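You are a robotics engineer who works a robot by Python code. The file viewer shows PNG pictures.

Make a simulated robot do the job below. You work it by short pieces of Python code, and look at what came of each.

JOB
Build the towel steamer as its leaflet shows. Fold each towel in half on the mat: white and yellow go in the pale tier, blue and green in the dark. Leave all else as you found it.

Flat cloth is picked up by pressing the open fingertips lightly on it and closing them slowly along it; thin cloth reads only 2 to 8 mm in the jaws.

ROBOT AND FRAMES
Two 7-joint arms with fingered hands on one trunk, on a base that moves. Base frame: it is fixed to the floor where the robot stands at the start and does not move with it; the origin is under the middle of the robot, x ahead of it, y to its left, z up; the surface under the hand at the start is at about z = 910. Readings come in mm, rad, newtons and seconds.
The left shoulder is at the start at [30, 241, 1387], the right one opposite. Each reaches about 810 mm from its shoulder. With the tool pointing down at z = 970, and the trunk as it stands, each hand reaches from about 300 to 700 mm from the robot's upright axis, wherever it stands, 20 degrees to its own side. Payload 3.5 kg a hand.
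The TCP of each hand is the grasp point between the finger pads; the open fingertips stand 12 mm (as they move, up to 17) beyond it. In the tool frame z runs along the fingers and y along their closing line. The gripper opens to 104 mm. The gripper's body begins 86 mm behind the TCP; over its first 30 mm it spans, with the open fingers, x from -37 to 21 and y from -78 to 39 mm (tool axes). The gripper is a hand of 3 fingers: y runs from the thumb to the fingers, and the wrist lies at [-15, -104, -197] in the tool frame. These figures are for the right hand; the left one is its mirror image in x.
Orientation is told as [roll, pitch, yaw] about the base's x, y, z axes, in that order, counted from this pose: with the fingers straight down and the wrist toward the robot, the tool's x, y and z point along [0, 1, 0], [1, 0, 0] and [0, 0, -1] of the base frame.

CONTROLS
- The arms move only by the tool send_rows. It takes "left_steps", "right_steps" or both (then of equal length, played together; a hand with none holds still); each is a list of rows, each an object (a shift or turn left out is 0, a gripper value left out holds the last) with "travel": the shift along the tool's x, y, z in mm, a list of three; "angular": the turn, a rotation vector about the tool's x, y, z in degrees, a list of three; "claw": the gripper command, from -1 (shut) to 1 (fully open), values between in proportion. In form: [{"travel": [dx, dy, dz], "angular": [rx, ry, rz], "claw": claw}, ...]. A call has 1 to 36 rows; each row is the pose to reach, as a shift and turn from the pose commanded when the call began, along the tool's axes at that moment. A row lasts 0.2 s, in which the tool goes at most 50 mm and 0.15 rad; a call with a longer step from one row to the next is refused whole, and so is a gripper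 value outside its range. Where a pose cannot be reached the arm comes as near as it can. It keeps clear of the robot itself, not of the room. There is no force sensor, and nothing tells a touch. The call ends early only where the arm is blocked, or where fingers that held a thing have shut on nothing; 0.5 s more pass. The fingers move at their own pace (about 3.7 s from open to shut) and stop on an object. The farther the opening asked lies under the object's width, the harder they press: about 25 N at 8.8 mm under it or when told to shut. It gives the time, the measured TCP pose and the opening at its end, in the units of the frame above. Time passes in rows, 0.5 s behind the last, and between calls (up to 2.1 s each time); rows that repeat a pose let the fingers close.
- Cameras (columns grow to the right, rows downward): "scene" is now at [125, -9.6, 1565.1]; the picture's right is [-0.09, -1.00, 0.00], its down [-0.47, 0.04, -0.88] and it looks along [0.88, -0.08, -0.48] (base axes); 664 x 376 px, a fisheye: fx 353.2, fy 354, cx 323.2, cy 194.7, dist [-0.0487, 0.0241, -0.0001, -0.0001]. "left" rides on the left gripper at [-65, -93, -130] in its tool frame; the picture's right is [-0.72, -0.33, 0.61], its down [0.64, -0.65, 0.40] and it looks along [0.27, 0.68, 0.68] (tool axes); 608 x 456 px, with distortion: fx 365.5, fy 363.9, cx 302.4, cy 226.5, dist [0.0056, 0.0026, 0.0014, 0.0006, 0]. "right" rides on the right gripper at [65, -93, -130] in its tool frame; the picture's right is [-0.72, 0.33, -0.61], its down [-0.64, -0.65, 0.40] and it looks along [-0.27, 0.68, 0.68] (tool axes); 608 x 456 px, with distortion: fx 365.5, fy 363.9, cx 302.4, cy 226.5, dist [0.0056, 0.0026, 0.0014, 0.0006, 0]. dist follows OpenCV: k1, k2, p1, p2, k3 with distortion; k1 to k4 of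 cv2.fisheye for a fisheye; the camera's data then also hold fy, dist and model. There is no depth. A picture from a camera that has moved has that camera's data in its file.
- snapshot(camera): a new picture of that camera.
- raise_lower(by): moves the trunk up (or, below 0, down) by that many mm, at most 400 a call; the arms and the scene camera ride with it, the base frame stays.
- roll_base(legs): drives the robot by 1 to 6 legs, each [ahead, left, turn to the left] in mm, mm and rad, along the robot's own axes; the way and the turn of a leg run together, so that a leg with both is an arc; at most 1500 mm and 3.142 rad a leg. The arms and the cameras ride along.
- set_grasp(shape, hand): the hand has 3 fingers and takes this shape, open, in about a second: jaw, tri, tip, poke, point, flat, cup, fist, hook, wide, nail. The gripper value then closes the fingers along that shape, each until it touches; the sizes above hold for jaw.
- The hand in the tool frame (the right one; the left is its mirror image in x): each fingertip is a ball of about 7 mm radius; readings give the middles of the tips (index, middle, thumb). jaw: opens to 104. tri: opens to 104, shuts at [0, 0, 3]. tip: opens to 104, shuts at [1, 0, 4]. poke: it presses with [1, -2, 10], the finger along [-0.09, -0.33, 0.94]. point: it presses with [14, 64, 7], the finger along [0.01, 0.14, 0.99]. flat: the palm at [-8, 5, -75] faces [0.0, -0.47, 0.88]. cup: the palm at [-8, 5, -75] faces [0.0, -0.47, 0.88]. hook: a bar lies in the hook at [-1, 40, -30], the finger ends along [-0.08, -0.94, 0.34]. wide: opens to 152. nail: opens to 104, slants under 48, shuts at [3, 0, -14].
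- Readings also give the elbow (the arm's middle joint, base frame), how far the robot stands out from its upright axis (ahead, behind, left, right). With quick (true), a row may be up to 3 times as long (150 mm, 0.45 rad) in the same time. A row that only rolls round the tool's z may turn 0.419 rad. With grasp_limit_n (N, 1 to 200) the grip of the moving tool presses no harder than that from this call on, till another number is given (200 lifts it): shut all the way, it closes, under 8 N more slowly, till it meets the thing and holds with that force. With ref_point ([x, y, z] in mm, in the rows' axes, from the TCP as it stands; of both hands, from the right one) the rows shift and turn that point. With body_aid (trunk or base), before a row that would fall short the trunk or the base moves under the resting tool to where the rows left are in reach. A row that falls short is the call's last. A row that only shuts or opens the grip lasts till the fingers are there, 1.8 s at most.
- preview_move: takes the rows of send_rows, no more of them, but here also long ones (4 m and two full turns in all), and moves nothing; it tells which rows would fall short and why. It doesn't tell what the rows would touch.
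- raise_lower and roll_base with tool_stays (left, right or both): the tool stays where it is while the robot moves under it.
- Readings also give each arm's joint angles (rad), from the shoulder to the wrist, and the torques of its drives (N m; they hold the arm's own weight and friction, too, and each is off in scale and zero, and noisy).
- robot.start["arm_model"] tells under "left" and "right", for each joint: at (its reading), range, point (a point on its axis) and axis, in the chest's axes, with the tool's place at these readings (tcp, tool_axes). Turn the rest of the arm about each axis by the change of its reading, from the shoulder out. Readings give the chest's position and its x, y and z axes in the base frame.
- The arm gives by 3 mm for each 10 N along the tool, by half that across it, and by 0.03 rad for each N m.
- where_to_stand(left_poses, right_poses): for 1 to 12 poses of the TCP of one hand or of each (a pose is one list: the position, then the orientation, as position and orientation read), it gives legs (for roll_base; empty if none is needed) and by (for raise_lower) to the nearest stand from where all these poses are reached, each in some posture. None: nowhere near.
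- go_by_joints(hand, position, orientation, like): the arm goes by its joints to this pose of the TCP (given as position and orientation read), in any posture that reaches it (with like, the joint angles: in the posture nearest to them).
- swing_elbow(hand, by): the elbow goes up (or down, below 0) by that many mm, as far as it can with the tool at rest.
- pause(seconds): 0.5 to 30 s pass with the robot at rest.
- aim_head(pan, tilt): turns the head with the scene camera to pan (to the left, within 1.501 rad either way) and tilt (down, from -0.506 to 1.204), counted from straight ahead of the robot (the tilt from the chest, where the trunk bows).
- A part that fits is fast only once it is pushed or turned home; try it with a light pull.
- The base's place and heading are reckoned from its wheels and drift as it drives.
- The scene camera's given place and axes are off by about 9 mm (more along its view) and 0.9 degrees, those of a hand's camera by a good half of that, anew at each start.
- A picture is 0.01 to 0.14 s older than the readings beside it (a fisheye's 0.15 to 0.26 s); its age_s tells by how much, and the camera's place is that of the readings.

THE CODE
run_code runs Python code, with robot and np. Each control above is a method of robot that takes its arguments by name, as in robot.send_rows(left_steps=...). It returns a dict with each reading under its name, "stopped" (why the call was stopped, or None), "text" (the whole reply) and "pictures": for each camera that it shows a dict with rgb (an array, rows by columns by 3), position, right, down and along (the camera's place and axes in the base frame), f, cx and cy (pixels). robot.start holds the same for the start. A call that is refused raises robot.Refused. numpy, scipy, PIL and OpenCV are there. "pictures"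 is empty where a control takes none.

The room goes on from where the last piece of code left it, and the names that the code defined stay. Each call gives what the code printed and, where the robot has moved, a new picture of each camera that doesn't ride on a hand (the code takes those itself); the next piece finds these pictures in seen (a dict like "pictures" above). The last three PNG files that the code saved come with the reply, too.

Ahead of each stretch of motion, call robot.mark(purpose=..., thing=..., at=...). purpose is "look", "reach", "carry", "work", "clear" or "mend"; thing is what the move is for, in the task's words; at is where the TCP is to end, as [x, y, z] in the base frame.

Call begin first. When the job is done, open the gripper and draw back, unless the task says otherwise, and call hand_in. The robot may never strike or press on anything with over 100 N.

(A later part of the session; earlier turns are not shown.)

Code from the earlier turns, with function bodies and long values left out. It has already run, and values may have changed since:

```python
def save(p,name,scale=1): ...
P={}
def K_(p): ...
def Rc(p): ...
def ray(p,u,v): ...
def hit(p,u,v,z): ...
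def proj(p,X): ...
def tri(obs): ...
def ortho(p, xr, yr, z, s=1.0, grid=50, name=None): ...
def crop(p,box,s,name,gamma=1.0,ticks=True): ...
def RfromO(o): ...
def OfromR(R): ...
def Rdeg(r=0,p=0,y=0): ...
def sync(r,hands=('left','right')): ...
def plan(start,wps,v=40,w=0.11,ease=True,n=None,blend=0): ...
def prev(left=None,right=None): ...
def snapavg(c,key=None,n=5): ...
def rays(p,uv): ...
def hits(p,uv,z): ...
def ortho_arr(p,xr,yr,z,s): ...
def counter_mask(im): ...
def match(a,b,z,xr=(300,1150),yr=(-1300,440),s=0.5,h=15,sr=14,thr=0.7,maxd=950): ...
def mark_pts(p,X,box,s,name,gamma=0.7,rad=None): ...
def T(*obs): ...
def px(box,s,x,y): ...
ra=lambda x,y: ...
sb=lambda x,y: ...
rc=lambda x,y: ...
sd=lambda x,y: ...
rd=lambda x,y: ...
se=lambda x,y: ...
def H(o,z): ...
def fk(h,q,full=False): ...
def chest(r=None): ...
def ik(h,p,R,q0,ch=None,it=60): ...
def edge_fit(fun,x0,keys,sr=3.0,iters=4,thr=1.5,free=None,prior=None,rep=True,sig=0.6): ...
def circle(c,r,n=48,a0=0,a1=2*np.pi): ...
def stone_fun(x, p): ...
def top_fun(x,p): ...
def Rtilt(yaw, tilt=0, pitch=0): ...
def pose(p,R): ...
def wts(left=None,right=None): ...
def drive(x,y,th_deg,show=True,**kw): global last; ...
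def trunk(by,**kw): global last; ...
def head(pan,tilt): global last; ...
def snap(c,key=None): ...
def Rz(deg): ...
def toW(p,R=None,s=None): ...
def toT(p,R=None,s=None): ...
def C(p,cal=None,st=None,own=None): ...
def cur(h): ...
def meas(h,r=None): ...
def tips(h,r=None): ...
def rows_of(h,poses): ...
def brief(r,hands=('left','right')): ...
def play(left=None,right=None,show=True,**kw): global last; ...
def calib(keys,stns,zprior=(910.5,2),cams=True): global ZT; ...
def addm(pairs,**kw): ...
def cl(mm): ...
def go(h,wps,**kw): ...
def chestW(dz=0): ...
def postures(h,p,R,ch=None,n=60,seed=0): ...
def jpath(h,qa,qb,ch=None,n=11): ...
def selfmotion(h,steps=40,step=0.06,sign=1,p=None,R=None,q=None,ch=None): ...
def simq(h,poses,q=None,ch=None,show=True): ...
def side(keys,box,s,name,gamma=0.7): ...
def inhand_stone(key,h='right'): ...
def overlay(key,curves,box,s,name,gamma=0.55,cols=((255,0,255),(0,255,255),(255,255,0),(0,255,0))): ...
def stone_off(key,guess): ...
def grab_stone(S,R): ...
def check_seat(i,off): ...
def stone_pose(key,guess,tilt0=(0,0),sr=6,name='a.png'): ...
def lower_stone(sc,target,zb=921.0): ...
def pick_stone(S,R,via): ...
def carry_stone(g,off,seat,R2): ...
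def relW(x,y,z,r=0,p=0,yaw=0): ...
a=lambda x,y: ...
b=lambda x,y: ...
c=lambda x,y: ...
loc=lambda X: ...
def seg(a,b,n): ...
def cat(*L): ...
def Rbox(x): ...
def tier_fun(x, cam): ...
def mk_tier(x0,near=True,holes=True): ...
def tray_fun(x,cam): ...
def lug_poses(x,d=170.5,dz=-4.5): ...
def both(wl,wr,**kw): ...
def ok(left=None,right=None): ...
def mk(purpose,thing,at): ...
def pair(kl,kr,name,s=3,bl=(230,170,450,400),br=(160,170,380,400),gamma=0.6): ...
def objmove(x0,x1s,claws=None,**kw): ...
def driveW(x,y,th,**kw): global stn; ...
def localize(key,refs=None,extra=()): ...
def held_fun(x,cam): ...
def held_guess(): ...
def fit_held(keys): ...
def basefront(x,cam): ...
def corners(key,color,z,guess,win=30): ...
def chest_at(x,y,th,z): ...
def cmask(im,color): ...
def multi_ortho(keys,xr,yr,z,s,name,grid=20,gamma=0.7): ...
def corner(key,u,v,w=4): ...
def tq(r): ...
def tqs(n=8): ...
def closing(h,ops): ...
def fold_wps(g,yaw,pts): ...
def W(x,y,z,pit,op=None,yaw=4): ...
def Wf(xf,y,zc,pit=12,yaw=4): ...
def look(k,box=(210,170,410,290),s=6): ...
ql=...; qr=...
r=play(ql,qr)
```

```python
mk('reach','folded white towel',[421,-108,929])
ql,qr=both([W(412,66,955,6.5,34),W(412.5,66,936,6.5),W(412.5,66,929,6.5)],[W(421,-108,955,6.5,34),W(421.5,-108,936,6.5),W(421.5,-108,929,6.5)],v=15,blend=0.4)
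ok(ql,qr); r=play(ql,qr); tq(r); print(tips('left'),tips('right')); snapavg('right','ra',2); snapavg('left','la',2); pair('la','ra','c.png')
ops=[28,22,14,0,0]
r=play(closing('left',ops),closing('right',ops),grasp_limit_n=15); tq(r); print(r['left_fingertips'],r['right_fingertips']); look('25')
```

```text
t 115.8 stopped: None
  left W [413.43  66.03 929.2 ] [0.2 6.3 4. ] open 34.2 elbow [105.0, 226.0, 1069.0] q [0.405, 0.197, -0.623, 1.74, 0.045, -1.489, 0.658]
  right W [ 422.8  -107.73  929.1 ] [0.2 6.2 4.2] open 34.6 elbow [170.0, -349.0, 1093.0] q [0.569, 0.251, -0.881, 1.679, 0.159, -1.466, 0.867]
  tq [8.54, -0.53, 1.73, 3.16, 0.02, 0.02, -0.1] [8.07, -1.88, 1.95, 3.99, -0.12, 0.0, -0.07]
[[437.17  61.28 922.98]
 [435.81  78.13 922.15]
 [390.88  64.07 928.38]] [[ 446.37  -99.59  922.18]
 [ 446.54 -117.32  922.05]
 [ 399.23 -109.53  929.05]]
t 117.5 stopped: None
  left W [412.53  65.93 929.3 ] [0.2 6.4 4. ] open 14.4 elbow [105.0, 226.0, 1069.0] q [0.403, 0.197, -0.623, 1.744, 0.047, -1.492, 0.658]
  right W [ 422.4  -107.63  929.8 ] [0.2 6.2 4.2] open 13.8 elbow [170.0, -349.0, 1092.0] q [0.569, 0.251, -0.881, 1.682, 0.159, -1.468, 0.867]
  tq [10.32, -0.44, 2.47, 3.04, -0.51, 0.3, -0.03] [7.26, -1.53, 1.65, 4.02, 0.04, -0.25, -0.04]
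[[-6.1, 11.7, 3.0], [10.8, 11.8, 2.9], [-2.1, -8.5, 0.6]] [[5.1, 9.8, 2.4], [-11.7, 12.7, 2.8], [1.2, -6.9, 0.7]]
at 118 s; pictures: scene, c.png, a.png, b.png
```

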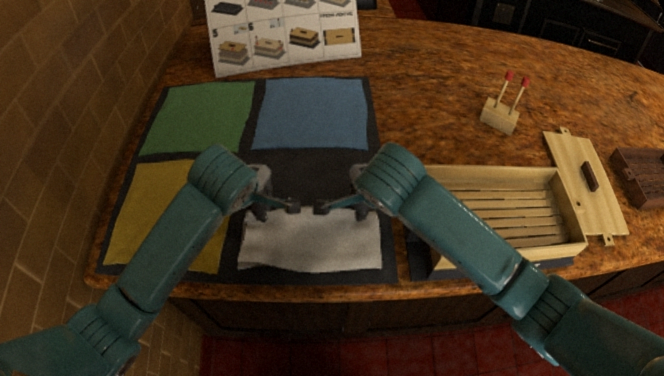

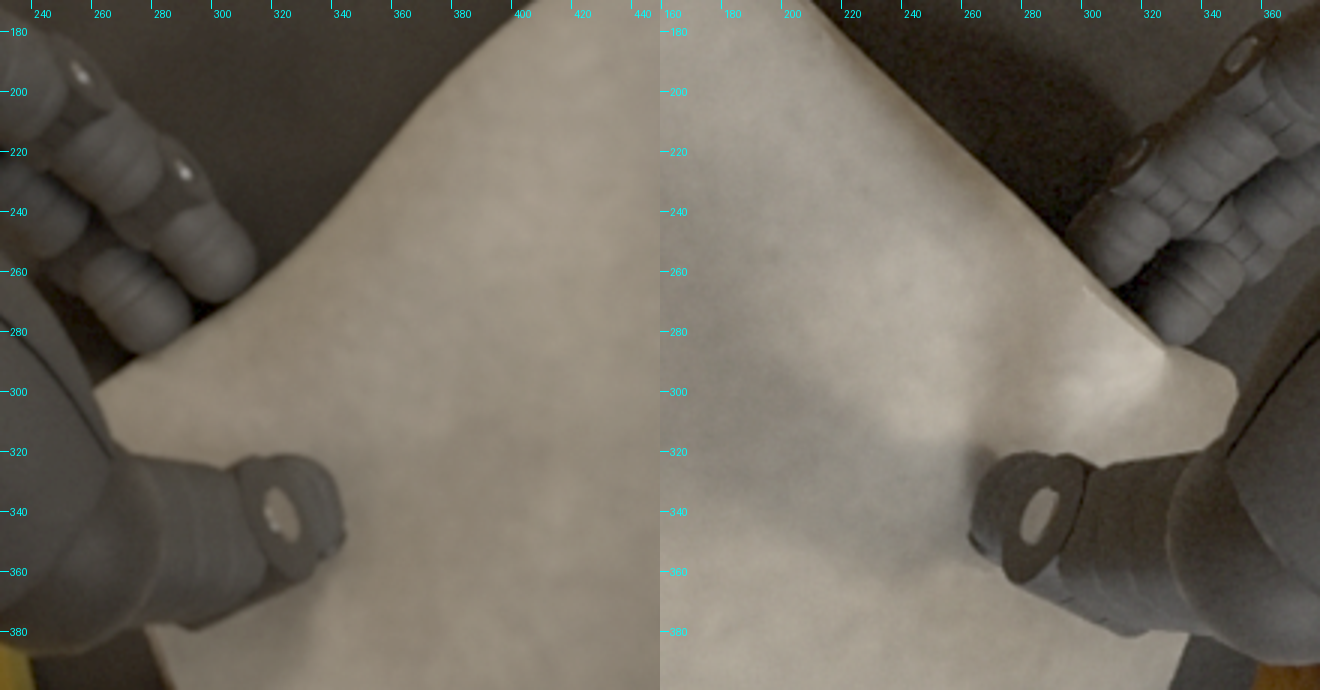

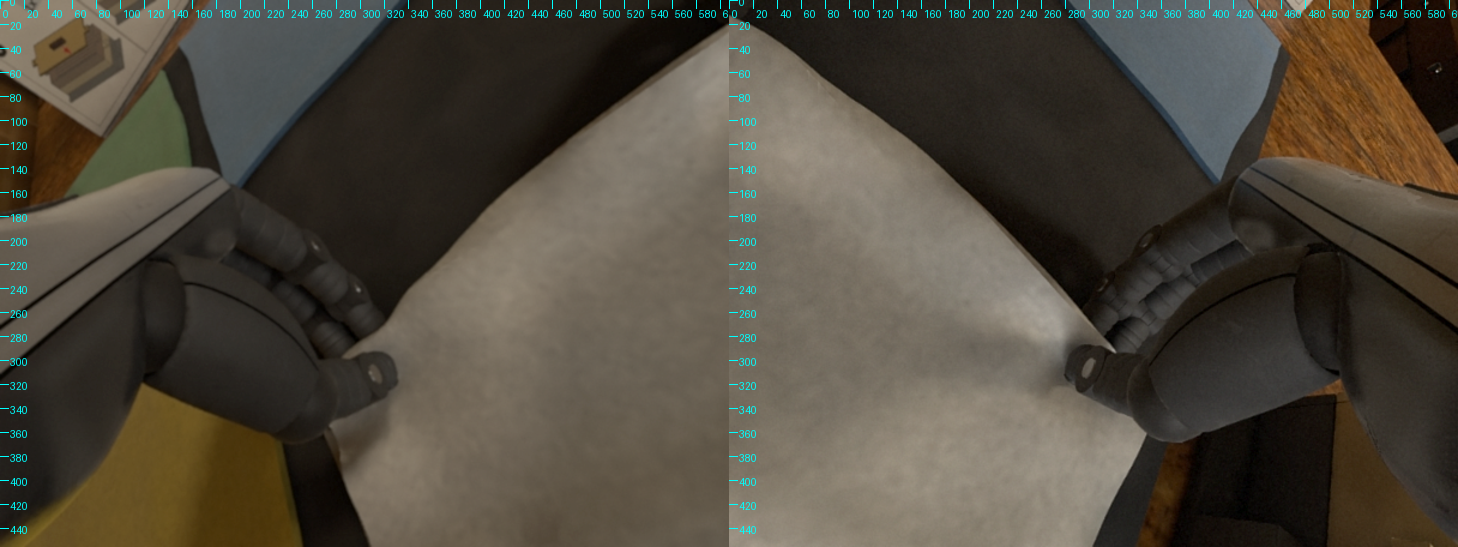

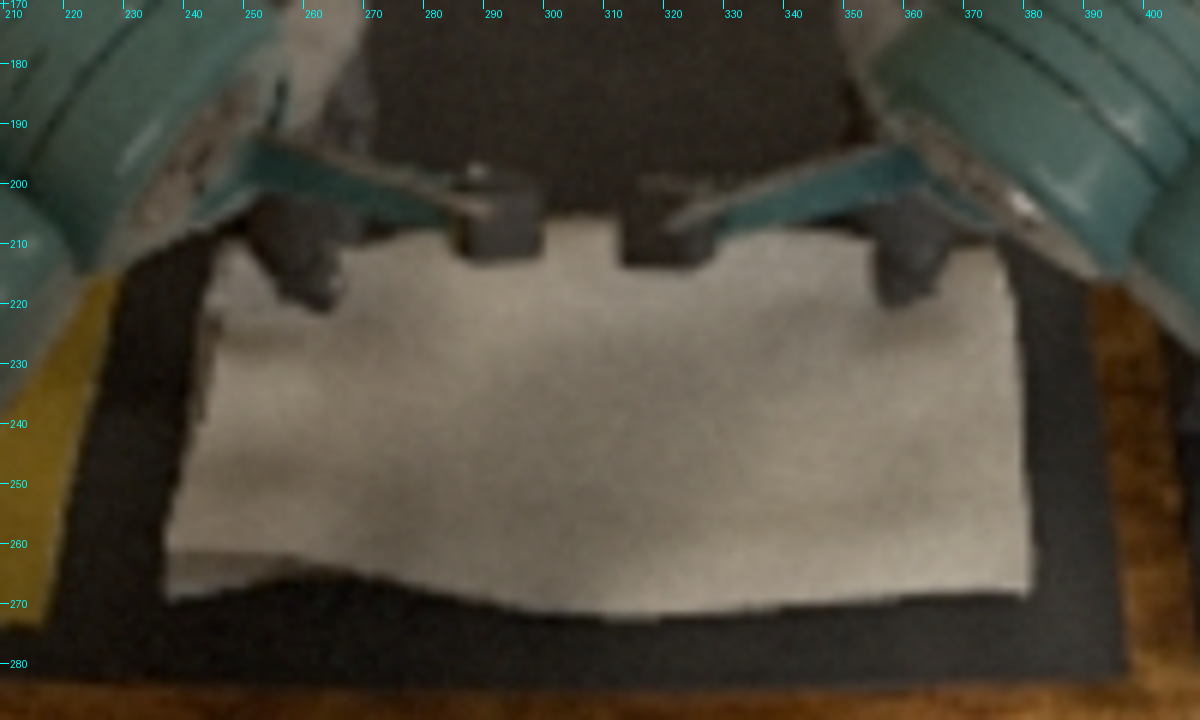

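```python
def sep(): return np.linalg.norm(cur('left')[0]-cur('right')[0])
d=sep()/2; print(d)
def RW(x,y,z,pit,op=None):
    p,R=relW(x,y,z,0,pit,0); return (p,R,None if op is None else cl(op))
mk('carry','white towel to the pale tier',[445,-460,985])
gl,gr=cur('left')[0],cur('right')[0]
ql,qr=both([(gl+[-8,0,35],Rdeg(0,0,4)),RW(405,d+12,1060,-10),RW(385,d,1160,-22)],[(gr+[-8,0,35],Rdeg(0,0,4)),RW(405,-d+12,1060,-10),RW(385,-d,1160,-22)],v=25,blend=0.6)
ok(ql,qr); r=play(ql,qr); print(r['left_fingertips'],r['right_fingertips']); look('26',(190,100,450,320),4)
```

```text
87.11630157438962
Traceback (most recent call last):
  File "code70", line 9, in <module>
    ok(ql,qr); r=play(ql,qr); print(r['left_fingertips'],r['right_fingertips']); look('26',(190,100,450,320),4)
    ~~^^^^^^^
  File "code45", line 13, in ok
    if 'every row is in reach' not in r['text']: raise Exception(r['text'])
                                                 ^^^^^^^^^^^^^^^^^^^^^^^^^^
Exception: left hand would fall short: row 11, 12 (row 11: joint 4, 6 at its end (1 is at the shoulder); short by 5.0 mm and 0.017 rad; the last pose is in reach with the trunk moved by 50.0 mm; with body_aid the robot looks for a place from which the rows are in reach)
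right hand would fall short: row 12 (row 12: joint 4, 6 at its end (1 is at the shoulder); short by 7.0 mm and 0.017 rad; the last pose is in reach with the trunk moved by 50.0 mm; with body_aid the robot looks for a place from which the rows are in reach)
left fingertips at the last pose, as now bent (base frame): [[350.0, 35.0, 1161.0], [349.0, 52.0, 1161.0], [330.0, 38.0, 1155.0]]
right fingertips at the last pose, as now bent (base frame): [[355.0, -128.0, 1160.0], [359.0, -144.0, 1161.0], [339.0, -133.0, 1156.0]]
at 118 s; pictures: scene
```

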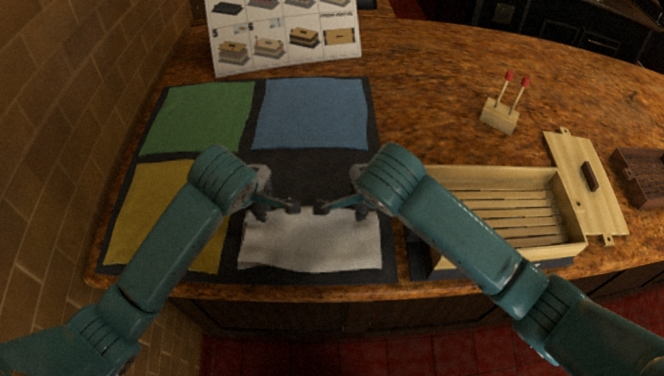

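```python
ql,qr=both([(gl+[-8,0,35],Rdeg(0,0,4)),RW(435,d+12,1060,-10),RW(450,d,1160,-22)],[(gr+[-8,0,35],Rdeg(0,0,4)),RW(435,-d+12,1060,-10),RW(450,-d,1160,-22)],v=25,blend=0.6)
ok(ql,qr); r=play(ql,qr); print(r['left_fingertips'],r['right_fingertips']); look('26',(190,60,450,280),4)
```

```text
t 120.4 stopped: None
  left W [ 403.42   45.69 1159.  ] [  0.1 -21.9   2.9] open 8.0 elbow [151.0, 218.0, 1094.0] q [0.583, 0.171, -0.709, 2.325, -0.202, -1.838, 0.649]
  right W [ 412.49 -127.87 1159.5 ] [  0.1 -22.    2.9] open 11.2 elbow [205.0, -366.0, 1124.0] q [0.723, 0.311, -0.843, 2.325, -0.068, -1.862, 0.864]
[[-6.0, 10.4, 4.4], [10.5, 9.8, 3.1], [-2.4, -7.4, 1.7]] [[6.8, 11.4, 3.3], [-11.3, 12.1, 2.7], [1.5, -6.1, 0.1]]
at 122 s; pictures: scene, a.png, b.png
```

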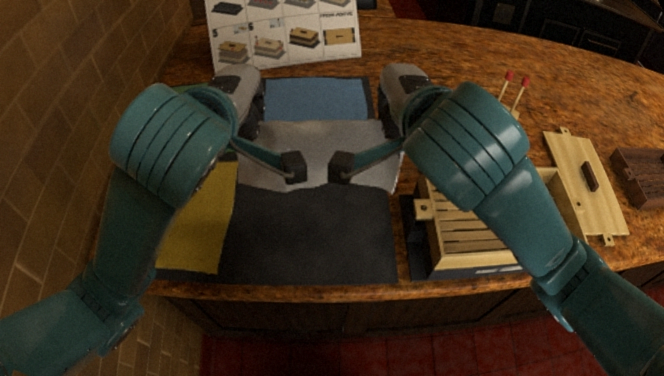

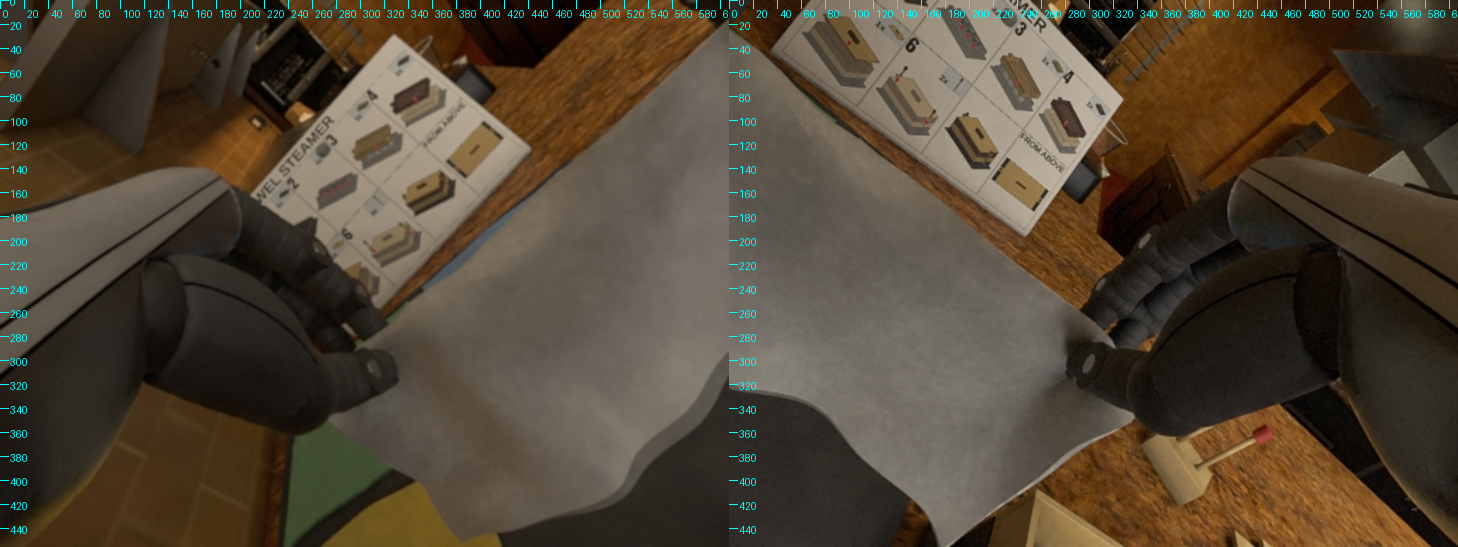

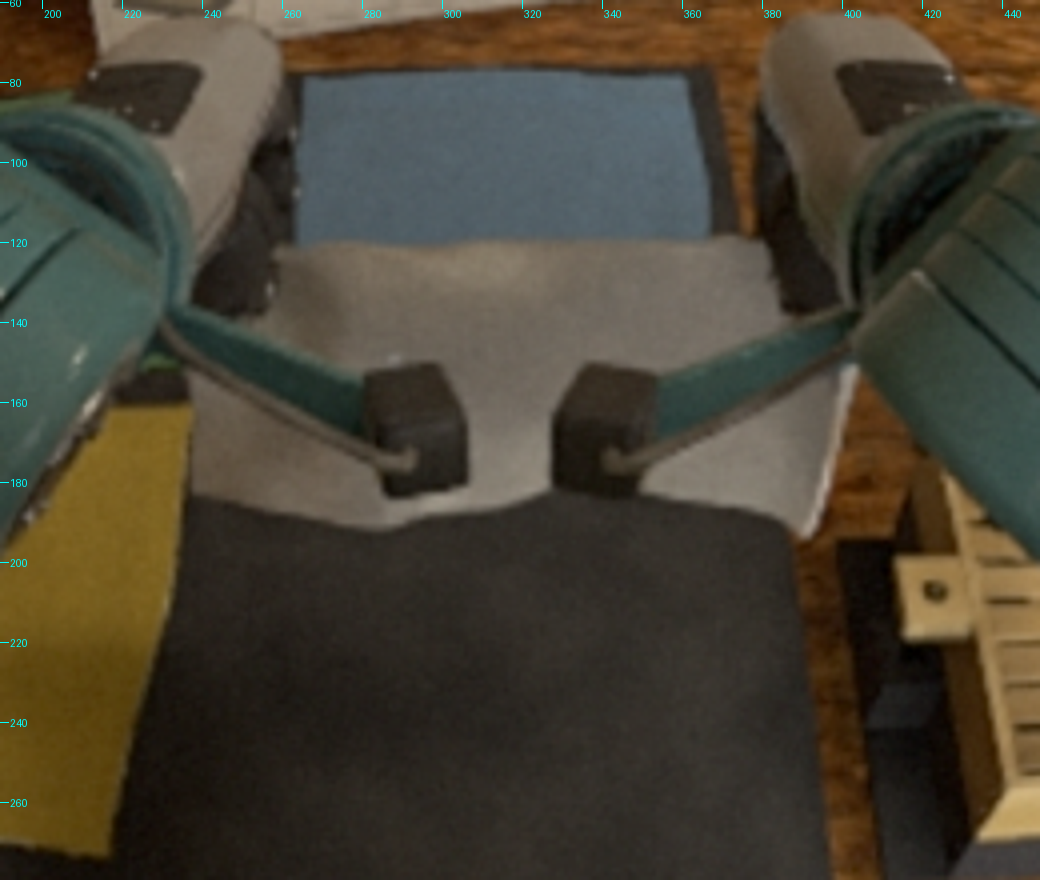

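```python
r=driveW(-104,-410,4.1)
look('27',(190,60,450,280),4); localize('s27')
Qt=Rz(4.15); TC=np.array([400.1,-374.2,0])
def loc(p): return Qt.T@(np.array(p)-TC)
print(loc(meas('left')[0]),loc(meas('right')[0]))
```

```text
t 124.7 stopped: None
  left W [ 342.15 -298.09 1158.9 ] [  0.1 -21.9   3.6] open 7.7 elbow [86.0, -127.0, 1094.0] q [0.583, 0.171, -0.709, 2.323, -0.202, -1.836, 0.651]
  right W [ 352.73 -471.64 1159.2 ] [  0.1 -22.    3.6] open 8.3 elbow [146.0, -711.0, 1124.0] q [0.721, 0.312, -0.843, 2.327, -0.068, -1.862, 0.866]
  base [-103.4, -414.7, 0.056] chest [-90.3, -411.8, 1341.8]
s27-s2 n=154 0.04; s27-s3 n=168 0.03; s27-s4 n=73 0.03; s27-s5 n=167 0.04; s27-r1 n=108 0.06; s27-r2 n=86 0.05; 
stn {5: [0.35, 2.58, 0.31]} own {'s27': [-0.0, 0.01, 0.01, -0.05, 0.01, -0.0]}
[ -54.98   80.37 1158.9 ] [ -56.82  -93.5  1159.2 ]
at 126 s; pictures: scene, a.png, b.png
```

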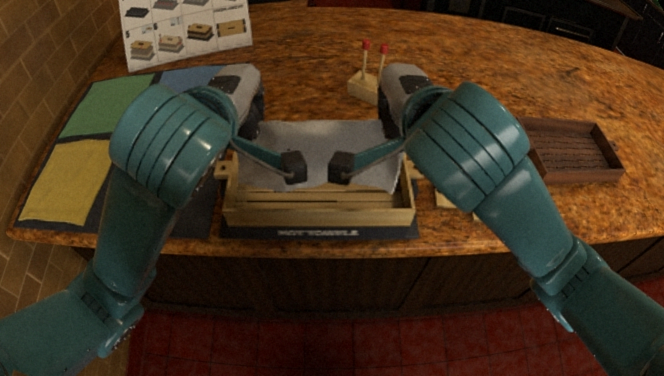

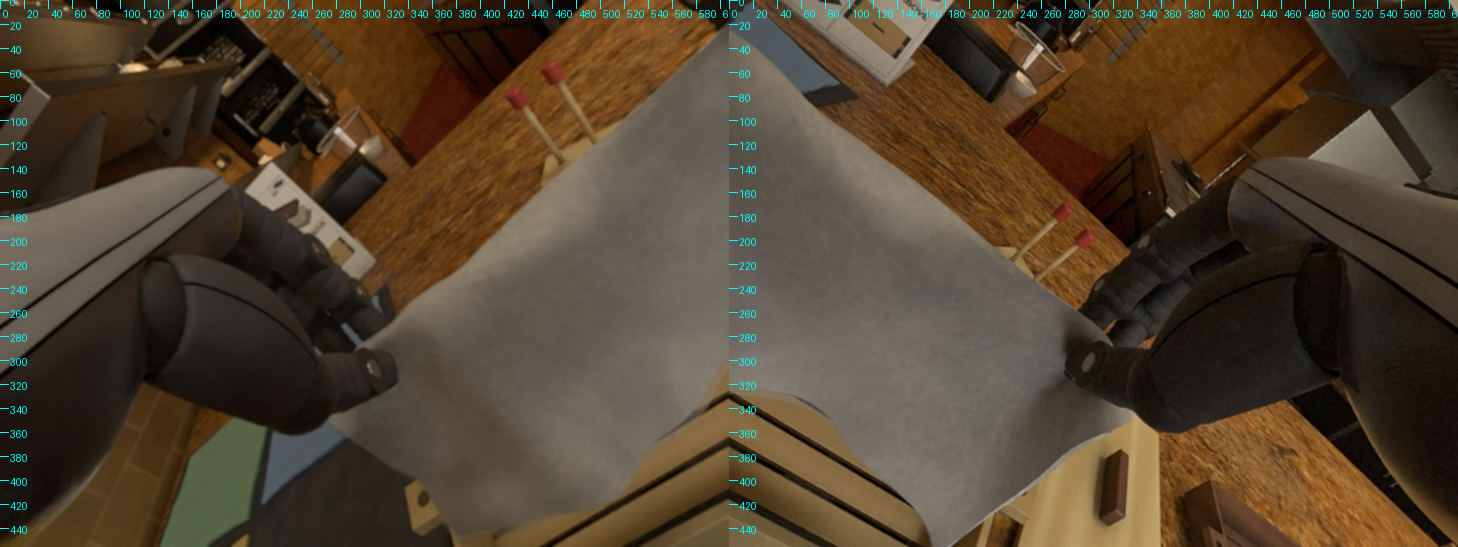

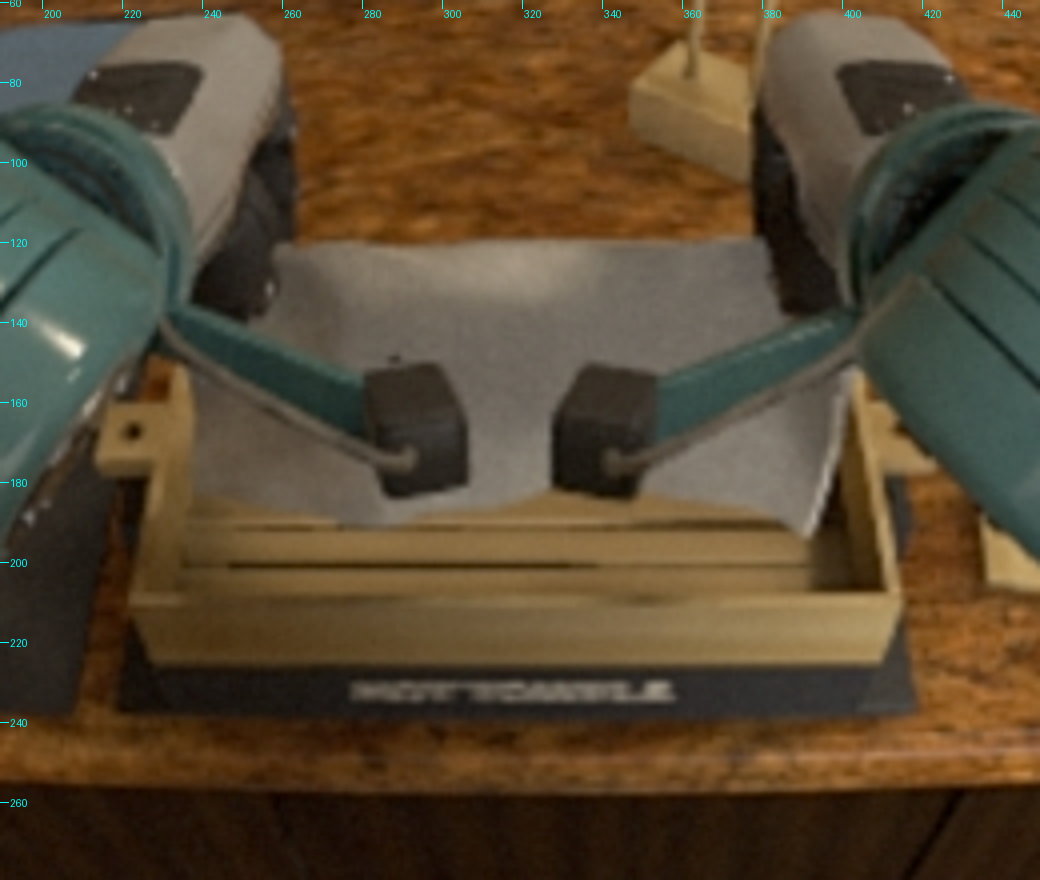

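```python
X,e=T(('s27',391.5,194),('r27',182.5,456)); print(loc(X),e)
X,e=T(('s27',232,184),('l27',386,451)); print(loc(X),e)
for u,v in ((391.5,194),(285,192),(335,182),(237,183)):
    print([loc(hit(C('s27'),u,v,z)).round() for z in (1035,1045)])
```

```text
[ -85.36 -111.7  1048.53] [2.5, 2.5]
[ -53.22  135.   1027.04] [0.4, 0.4]
[array([ -79., -114., 1035.]), array([ -86., -111., 1045.])]
[array([ -74.,   47., 1035.]), array([ -82.,   46., 1045.])]
[array([ -56.,  -28., 1035.]), array([ -64.,  -28., 1045.])]
[array([ -57.,  125., 1035.]), array([ -64.,  121., 1045.])]
at 126 s; pictures: none, as the robot has not moved
```

```python
def TW(x,y,z,pit,op=None): return (TC+Qt@[x,y,z],Rdeg(0,pit,4.15),None if op is None else cl(op))
def lay_path(y0,zf,L=125,xe=32):
    pts=[(-42,zf+L+52,-20),(-44,zf+L+28,-18),(-60,zf+L+8,-16),(-52,zf+L-12,-13),(-10,zf+L-55,-8),(xe-4,zf+32,-2),(xe,zf+17,0)]
    d=sep()/2
    return both([TW(x,y0+d,z,p) for x,z,p in pts],[TW(x,y0-d,z,p) for x,z,p in pts],v=15,blend=0.5)
ql,qr=lay_path(-3,961.5); ok(ql,qr); r=play(ql,qr); tq(r); look('28',(200,130,440,260),5)
```

```text
t 130.4 stopped: None
  left W [ 425.99 -288.65  982.3 ] [-0.1 -0.4  4.2] open 6.7 elbow [104.0, -119.0, 1110.0] q [0.663, 0.197, -0.724, 1.573, 0.122, -1.421, 0.728]
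  right W [ 437.94 -461.39  980.3 ] [0.  0.  3.9] open 8.0 elbow [147.0, -684.0, 1119.0] q [0.714, 0.22, -0.806, 1.546, 0.175, -1.403, 0.782]
  tq [10.54, -0.41, 2.86, 1.43, -0.31, 0.12, -0.07] [9.55, -1.76, 2.4, 4.05, -0.37, 0.1, -0.02]
at 130 s; pictures: scene, a.png, b.png
```

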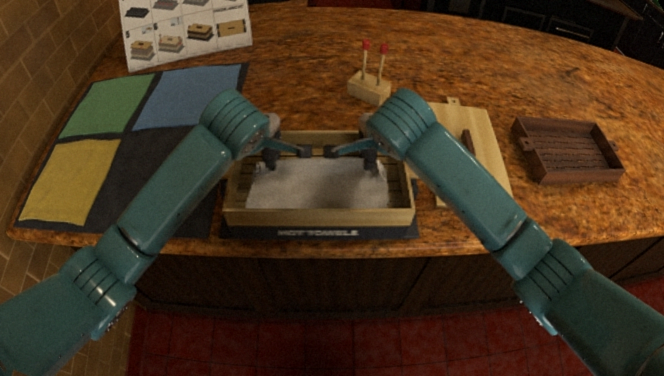

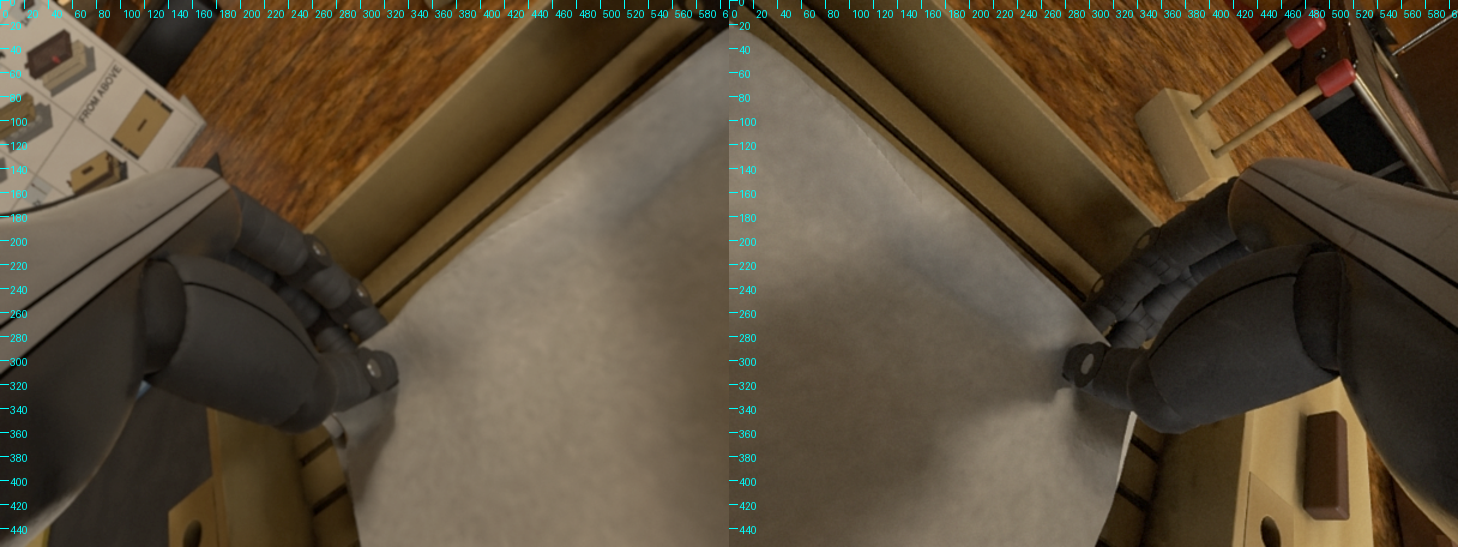

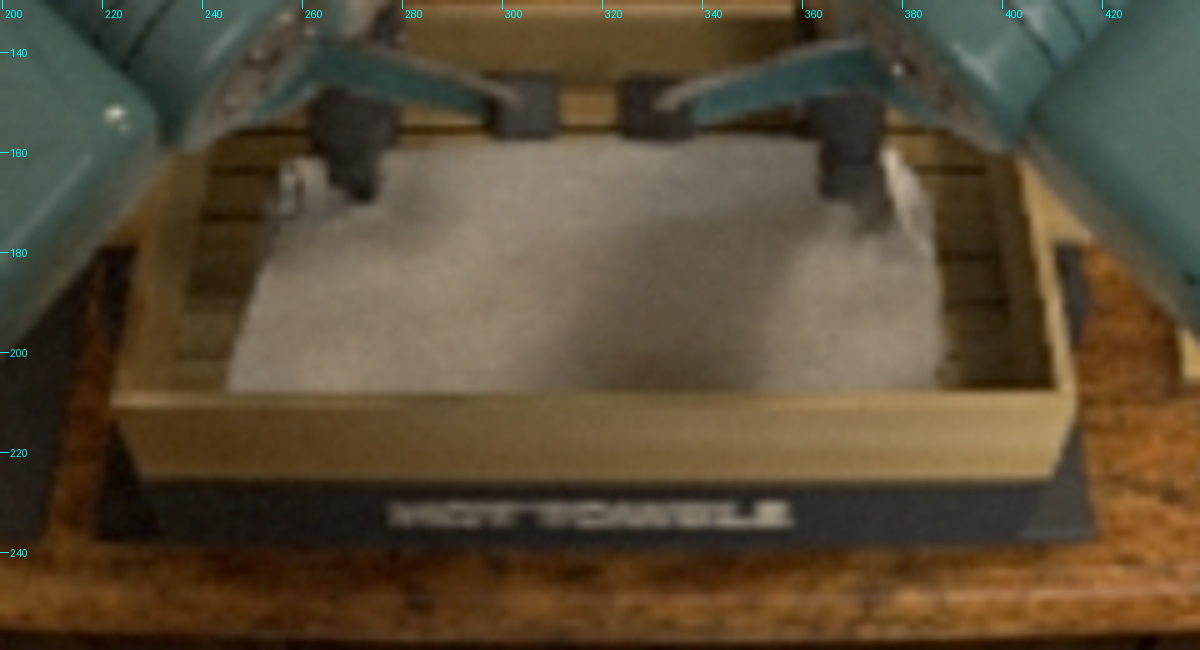

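```python
d=sep()/2; y0=-3
ql,qr=both([TW(38,y0+d,988,-5),TW(45,y0+d,986,-10)],[TW(38,y0-d,988,-5),TW(45,y0-d,986,-10)],v=8,w=0.06)
r=play(ql,qr,show=False)
mk('clear','white towel in the tier',TW(0,y0-d,1070,0)[0])
ql=[TW(44,y0+d,986,-10,18),TW(42,y0+d,987,-10,30)]; qr=[TW(44,y0-d,986,-10,18),TW(42,y0-d,987,-10,30)]
ql+=plan(ql[-1],[TW(40,y0+d,1020,-8),TW(10,y0+d+20,1085,0,50)],v=25,blend=0.5); qr+=plan(qr[-1],[TW(40,y0-d,1020,-8),TW(10,y0-d-20,1085,0,50)],v=25,blend=0.5)
r=play(ql,qr); look('29',(200,130,440,260),5)
```

```text
t 134.1 stopped: None
  left W [ 402.49 -269.48 1085.6 ] [-0.1  0.1  4.1] open 49.0 elbow [125.0, -103.0, 1132.0] q [0.761, 0.241, -0.635, 1.841, 0.237, -1.752, 0.686]
  right W [ 417.66 -483.1  1084.9 ] [ 0.2 -0.2  4.2] open 49.0 elbow [166.0, -702.0, 1143.0] q [0.806, 0.276, -0.709, 1.826, 0.293, -1.719, 0.747]
at 134 s; pictures: scene, a.png, b.png
```

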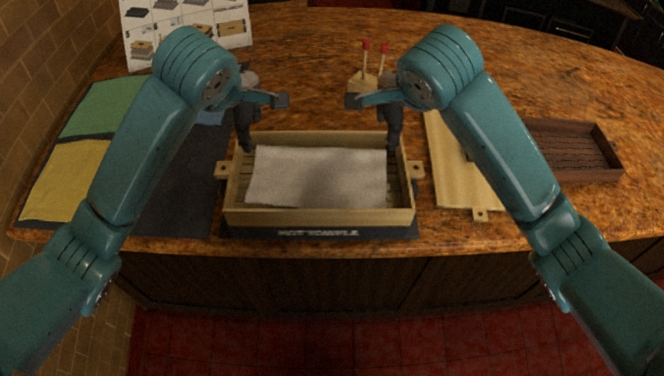

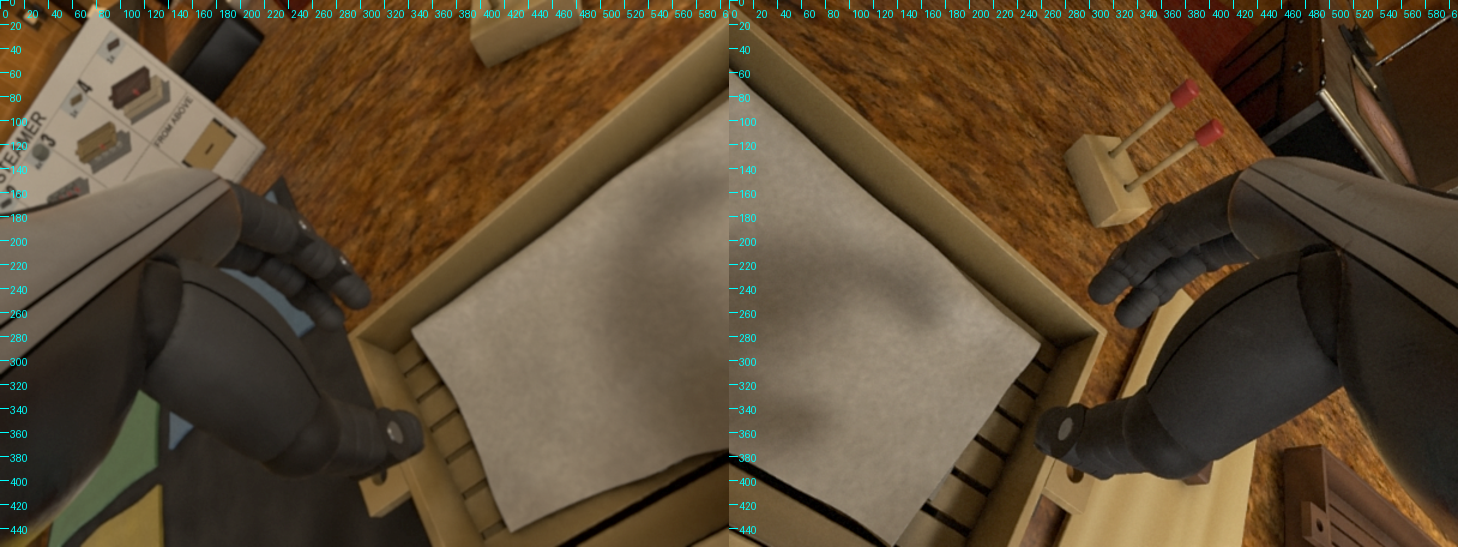

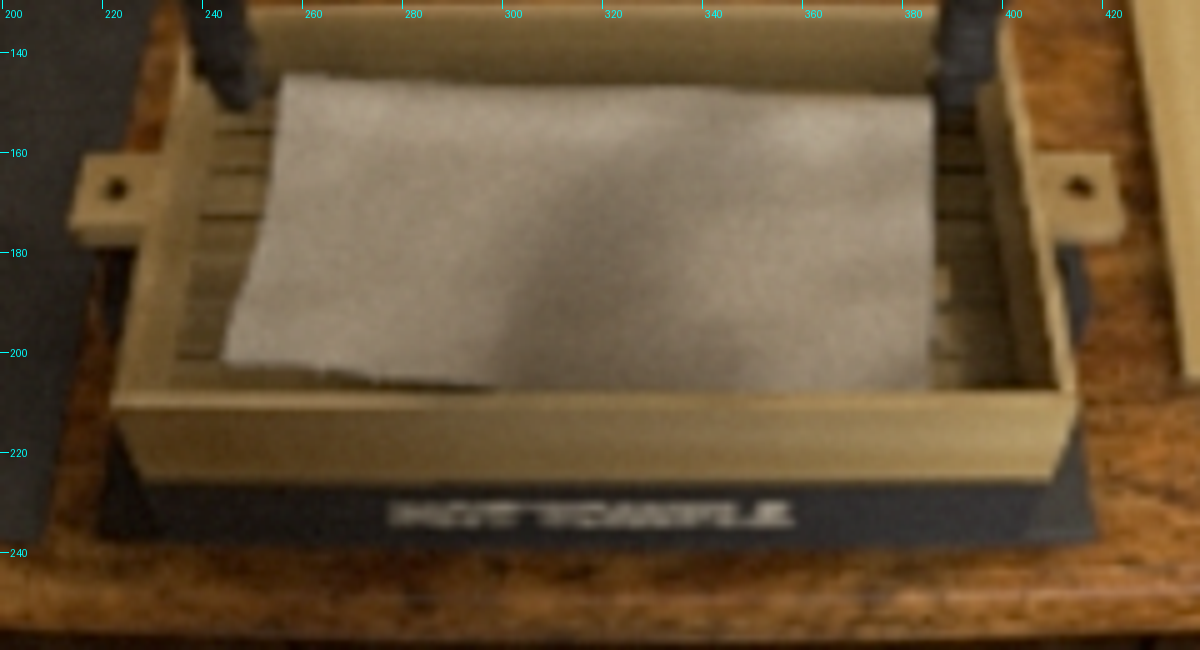

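```python
multi_ortho(['l29','r29','s29'],(300,510),(-540,-210),971,2.4,'c.png',gamma=0.8)
for o in ((('s29',256,144.5),('l29',342.5,274.5)),(('s29',243.5,202),('l29',425,443)),(('s29',386,148.5),('r29',260,286))):
    X,e=T(*o); print(loc(X),e)
crop(P['l29'],(380,330,608,456),5,'a.png',0.7); crop(P['r29'],(0,330,228,456),5,'b.png',0.7)
```

```text
[ 78.1  119.44 978.98] [0.9, 0.9]
[-46.96 128.89 967.18] [0.8, 0.8]
[  68.2  -129.35  975.97] [0.6, 0.6]
at 134 s; pictures: c.png, a.png, b.png
```

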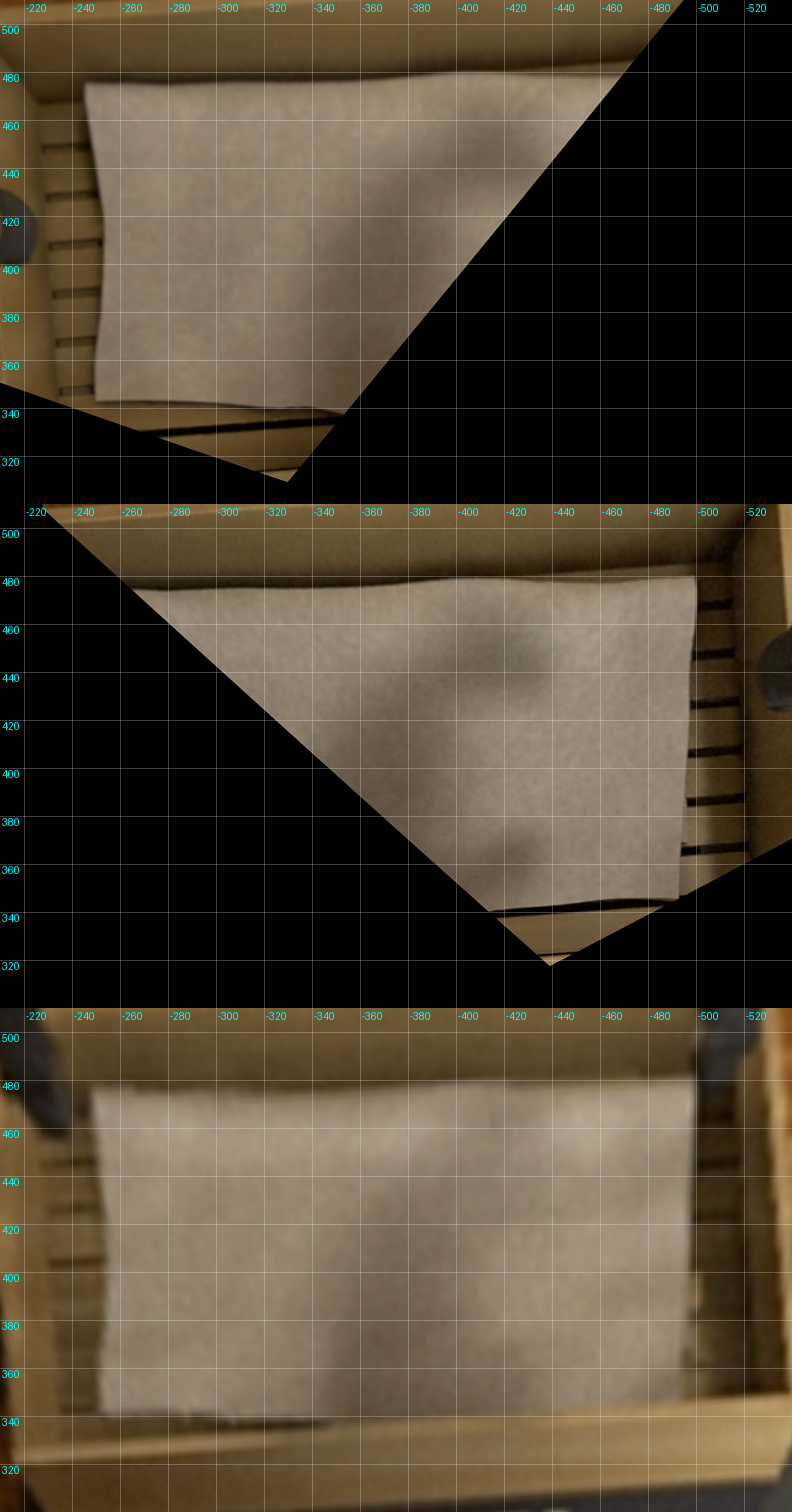

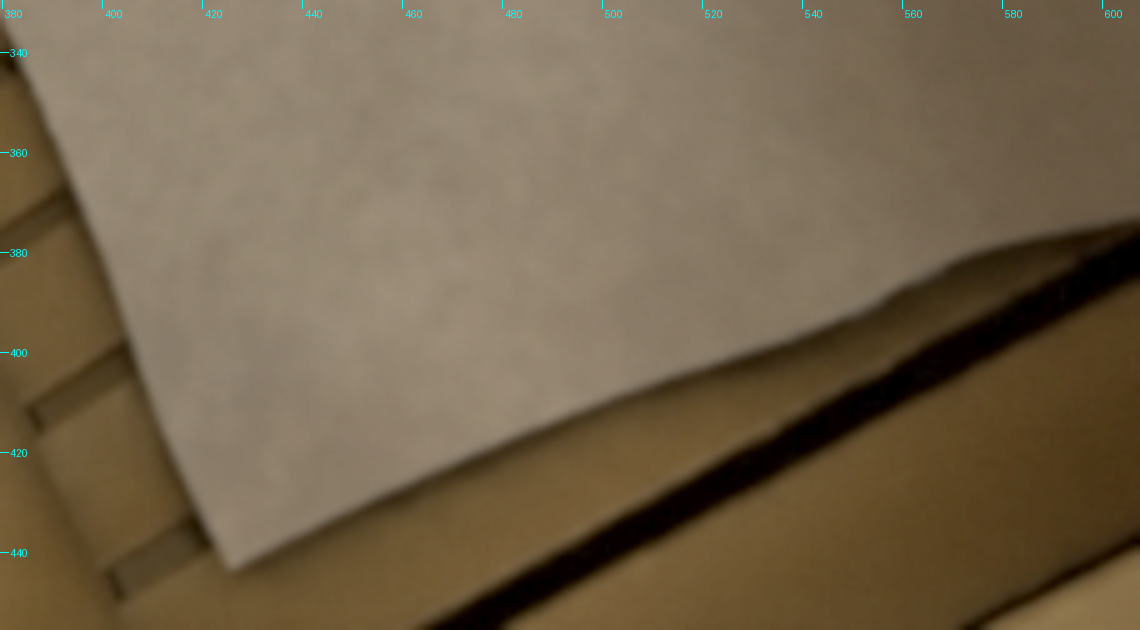

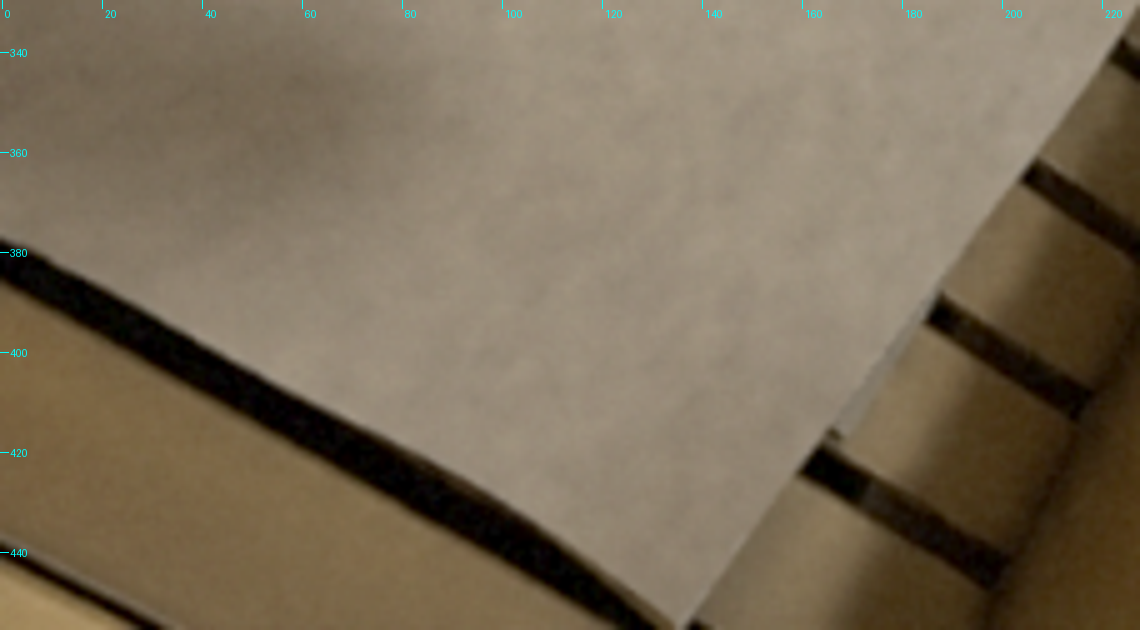

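```python
print(loc(hit(C('r29'),166,418,965)),loc(hit(C('r29'),135,458,969)))
mk('reach','yellow towel',[413,158,927])
ql,qr=both([RW(470,205,1050,0,104)],[RW(480,-245,1085,0,44)])
ok(ql,qr); r=play(ql,qr)
r=driveW(-45,-70,3.0)
look('30',(60,110,420,300),3.5); localize('s30')
multi_ortho(['s30','l30'],(250,580),(-180,420),920,2,'c.png',grid=50,gamma=0.8)
```

```text
[ -39.55 -119.96  965.  ] [ -63.71 -114.89  969.  ]
t 135.7 stopped: None
  left W [ 353.51 -182.04 1050.  ] [-0.1 -0.1  3.6] open 96.6 elbow [52.0, -29.0, 1110.0] q [0.51, 0.499, -0.48, 2.07, 0.344, -1.653, 0.63]
  right W [ 391.26 -630.14 1084.9 ] [-0.1  0.   3.7] open 45.1 elbow [104.0, -816.0, 1145.0] q [0.597, 0.658, -0.44, 2.063, 0.538, -1.641, 0.625]
t 138.3 stopped: None
  left W [ 408.28  153.26 1049.8 ] [-0.1  0.   3.6] open 101.1 elbow [109.0, 305.0, 1110.0] q [0.51, 0.499, -0.48, 2.07, 0.344, -1.653, 0.63]
  right W [ 446.03 -294.84 1085.5 ] [-0.1  0.   3.7] open 45.1 elbow [161.0, -481.0, 1145.0] q [0.597, 0.658, -0.44, 2.063, 0.538, -1.642, 0.625]
  base [-52.4, -75.2, 0.054] chest [-33.7, -76.2, 1342.1]
s30-s2 n=142 0.03; s30-s3 n=123 0.03; s30-s4 n=74 0.03; s30-s5 n=23 0.04; s30-r1 n=124 0.04; s30-r2 n=74 0.04; 
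stn {6: [1.89, 2.09, 0.4]} own {'s30': [-0.0, 0.11, 0.15, -0.02, 0.04, -0.03]}
at 138 s; pictures: scene, a.png, b.png, c.png
```

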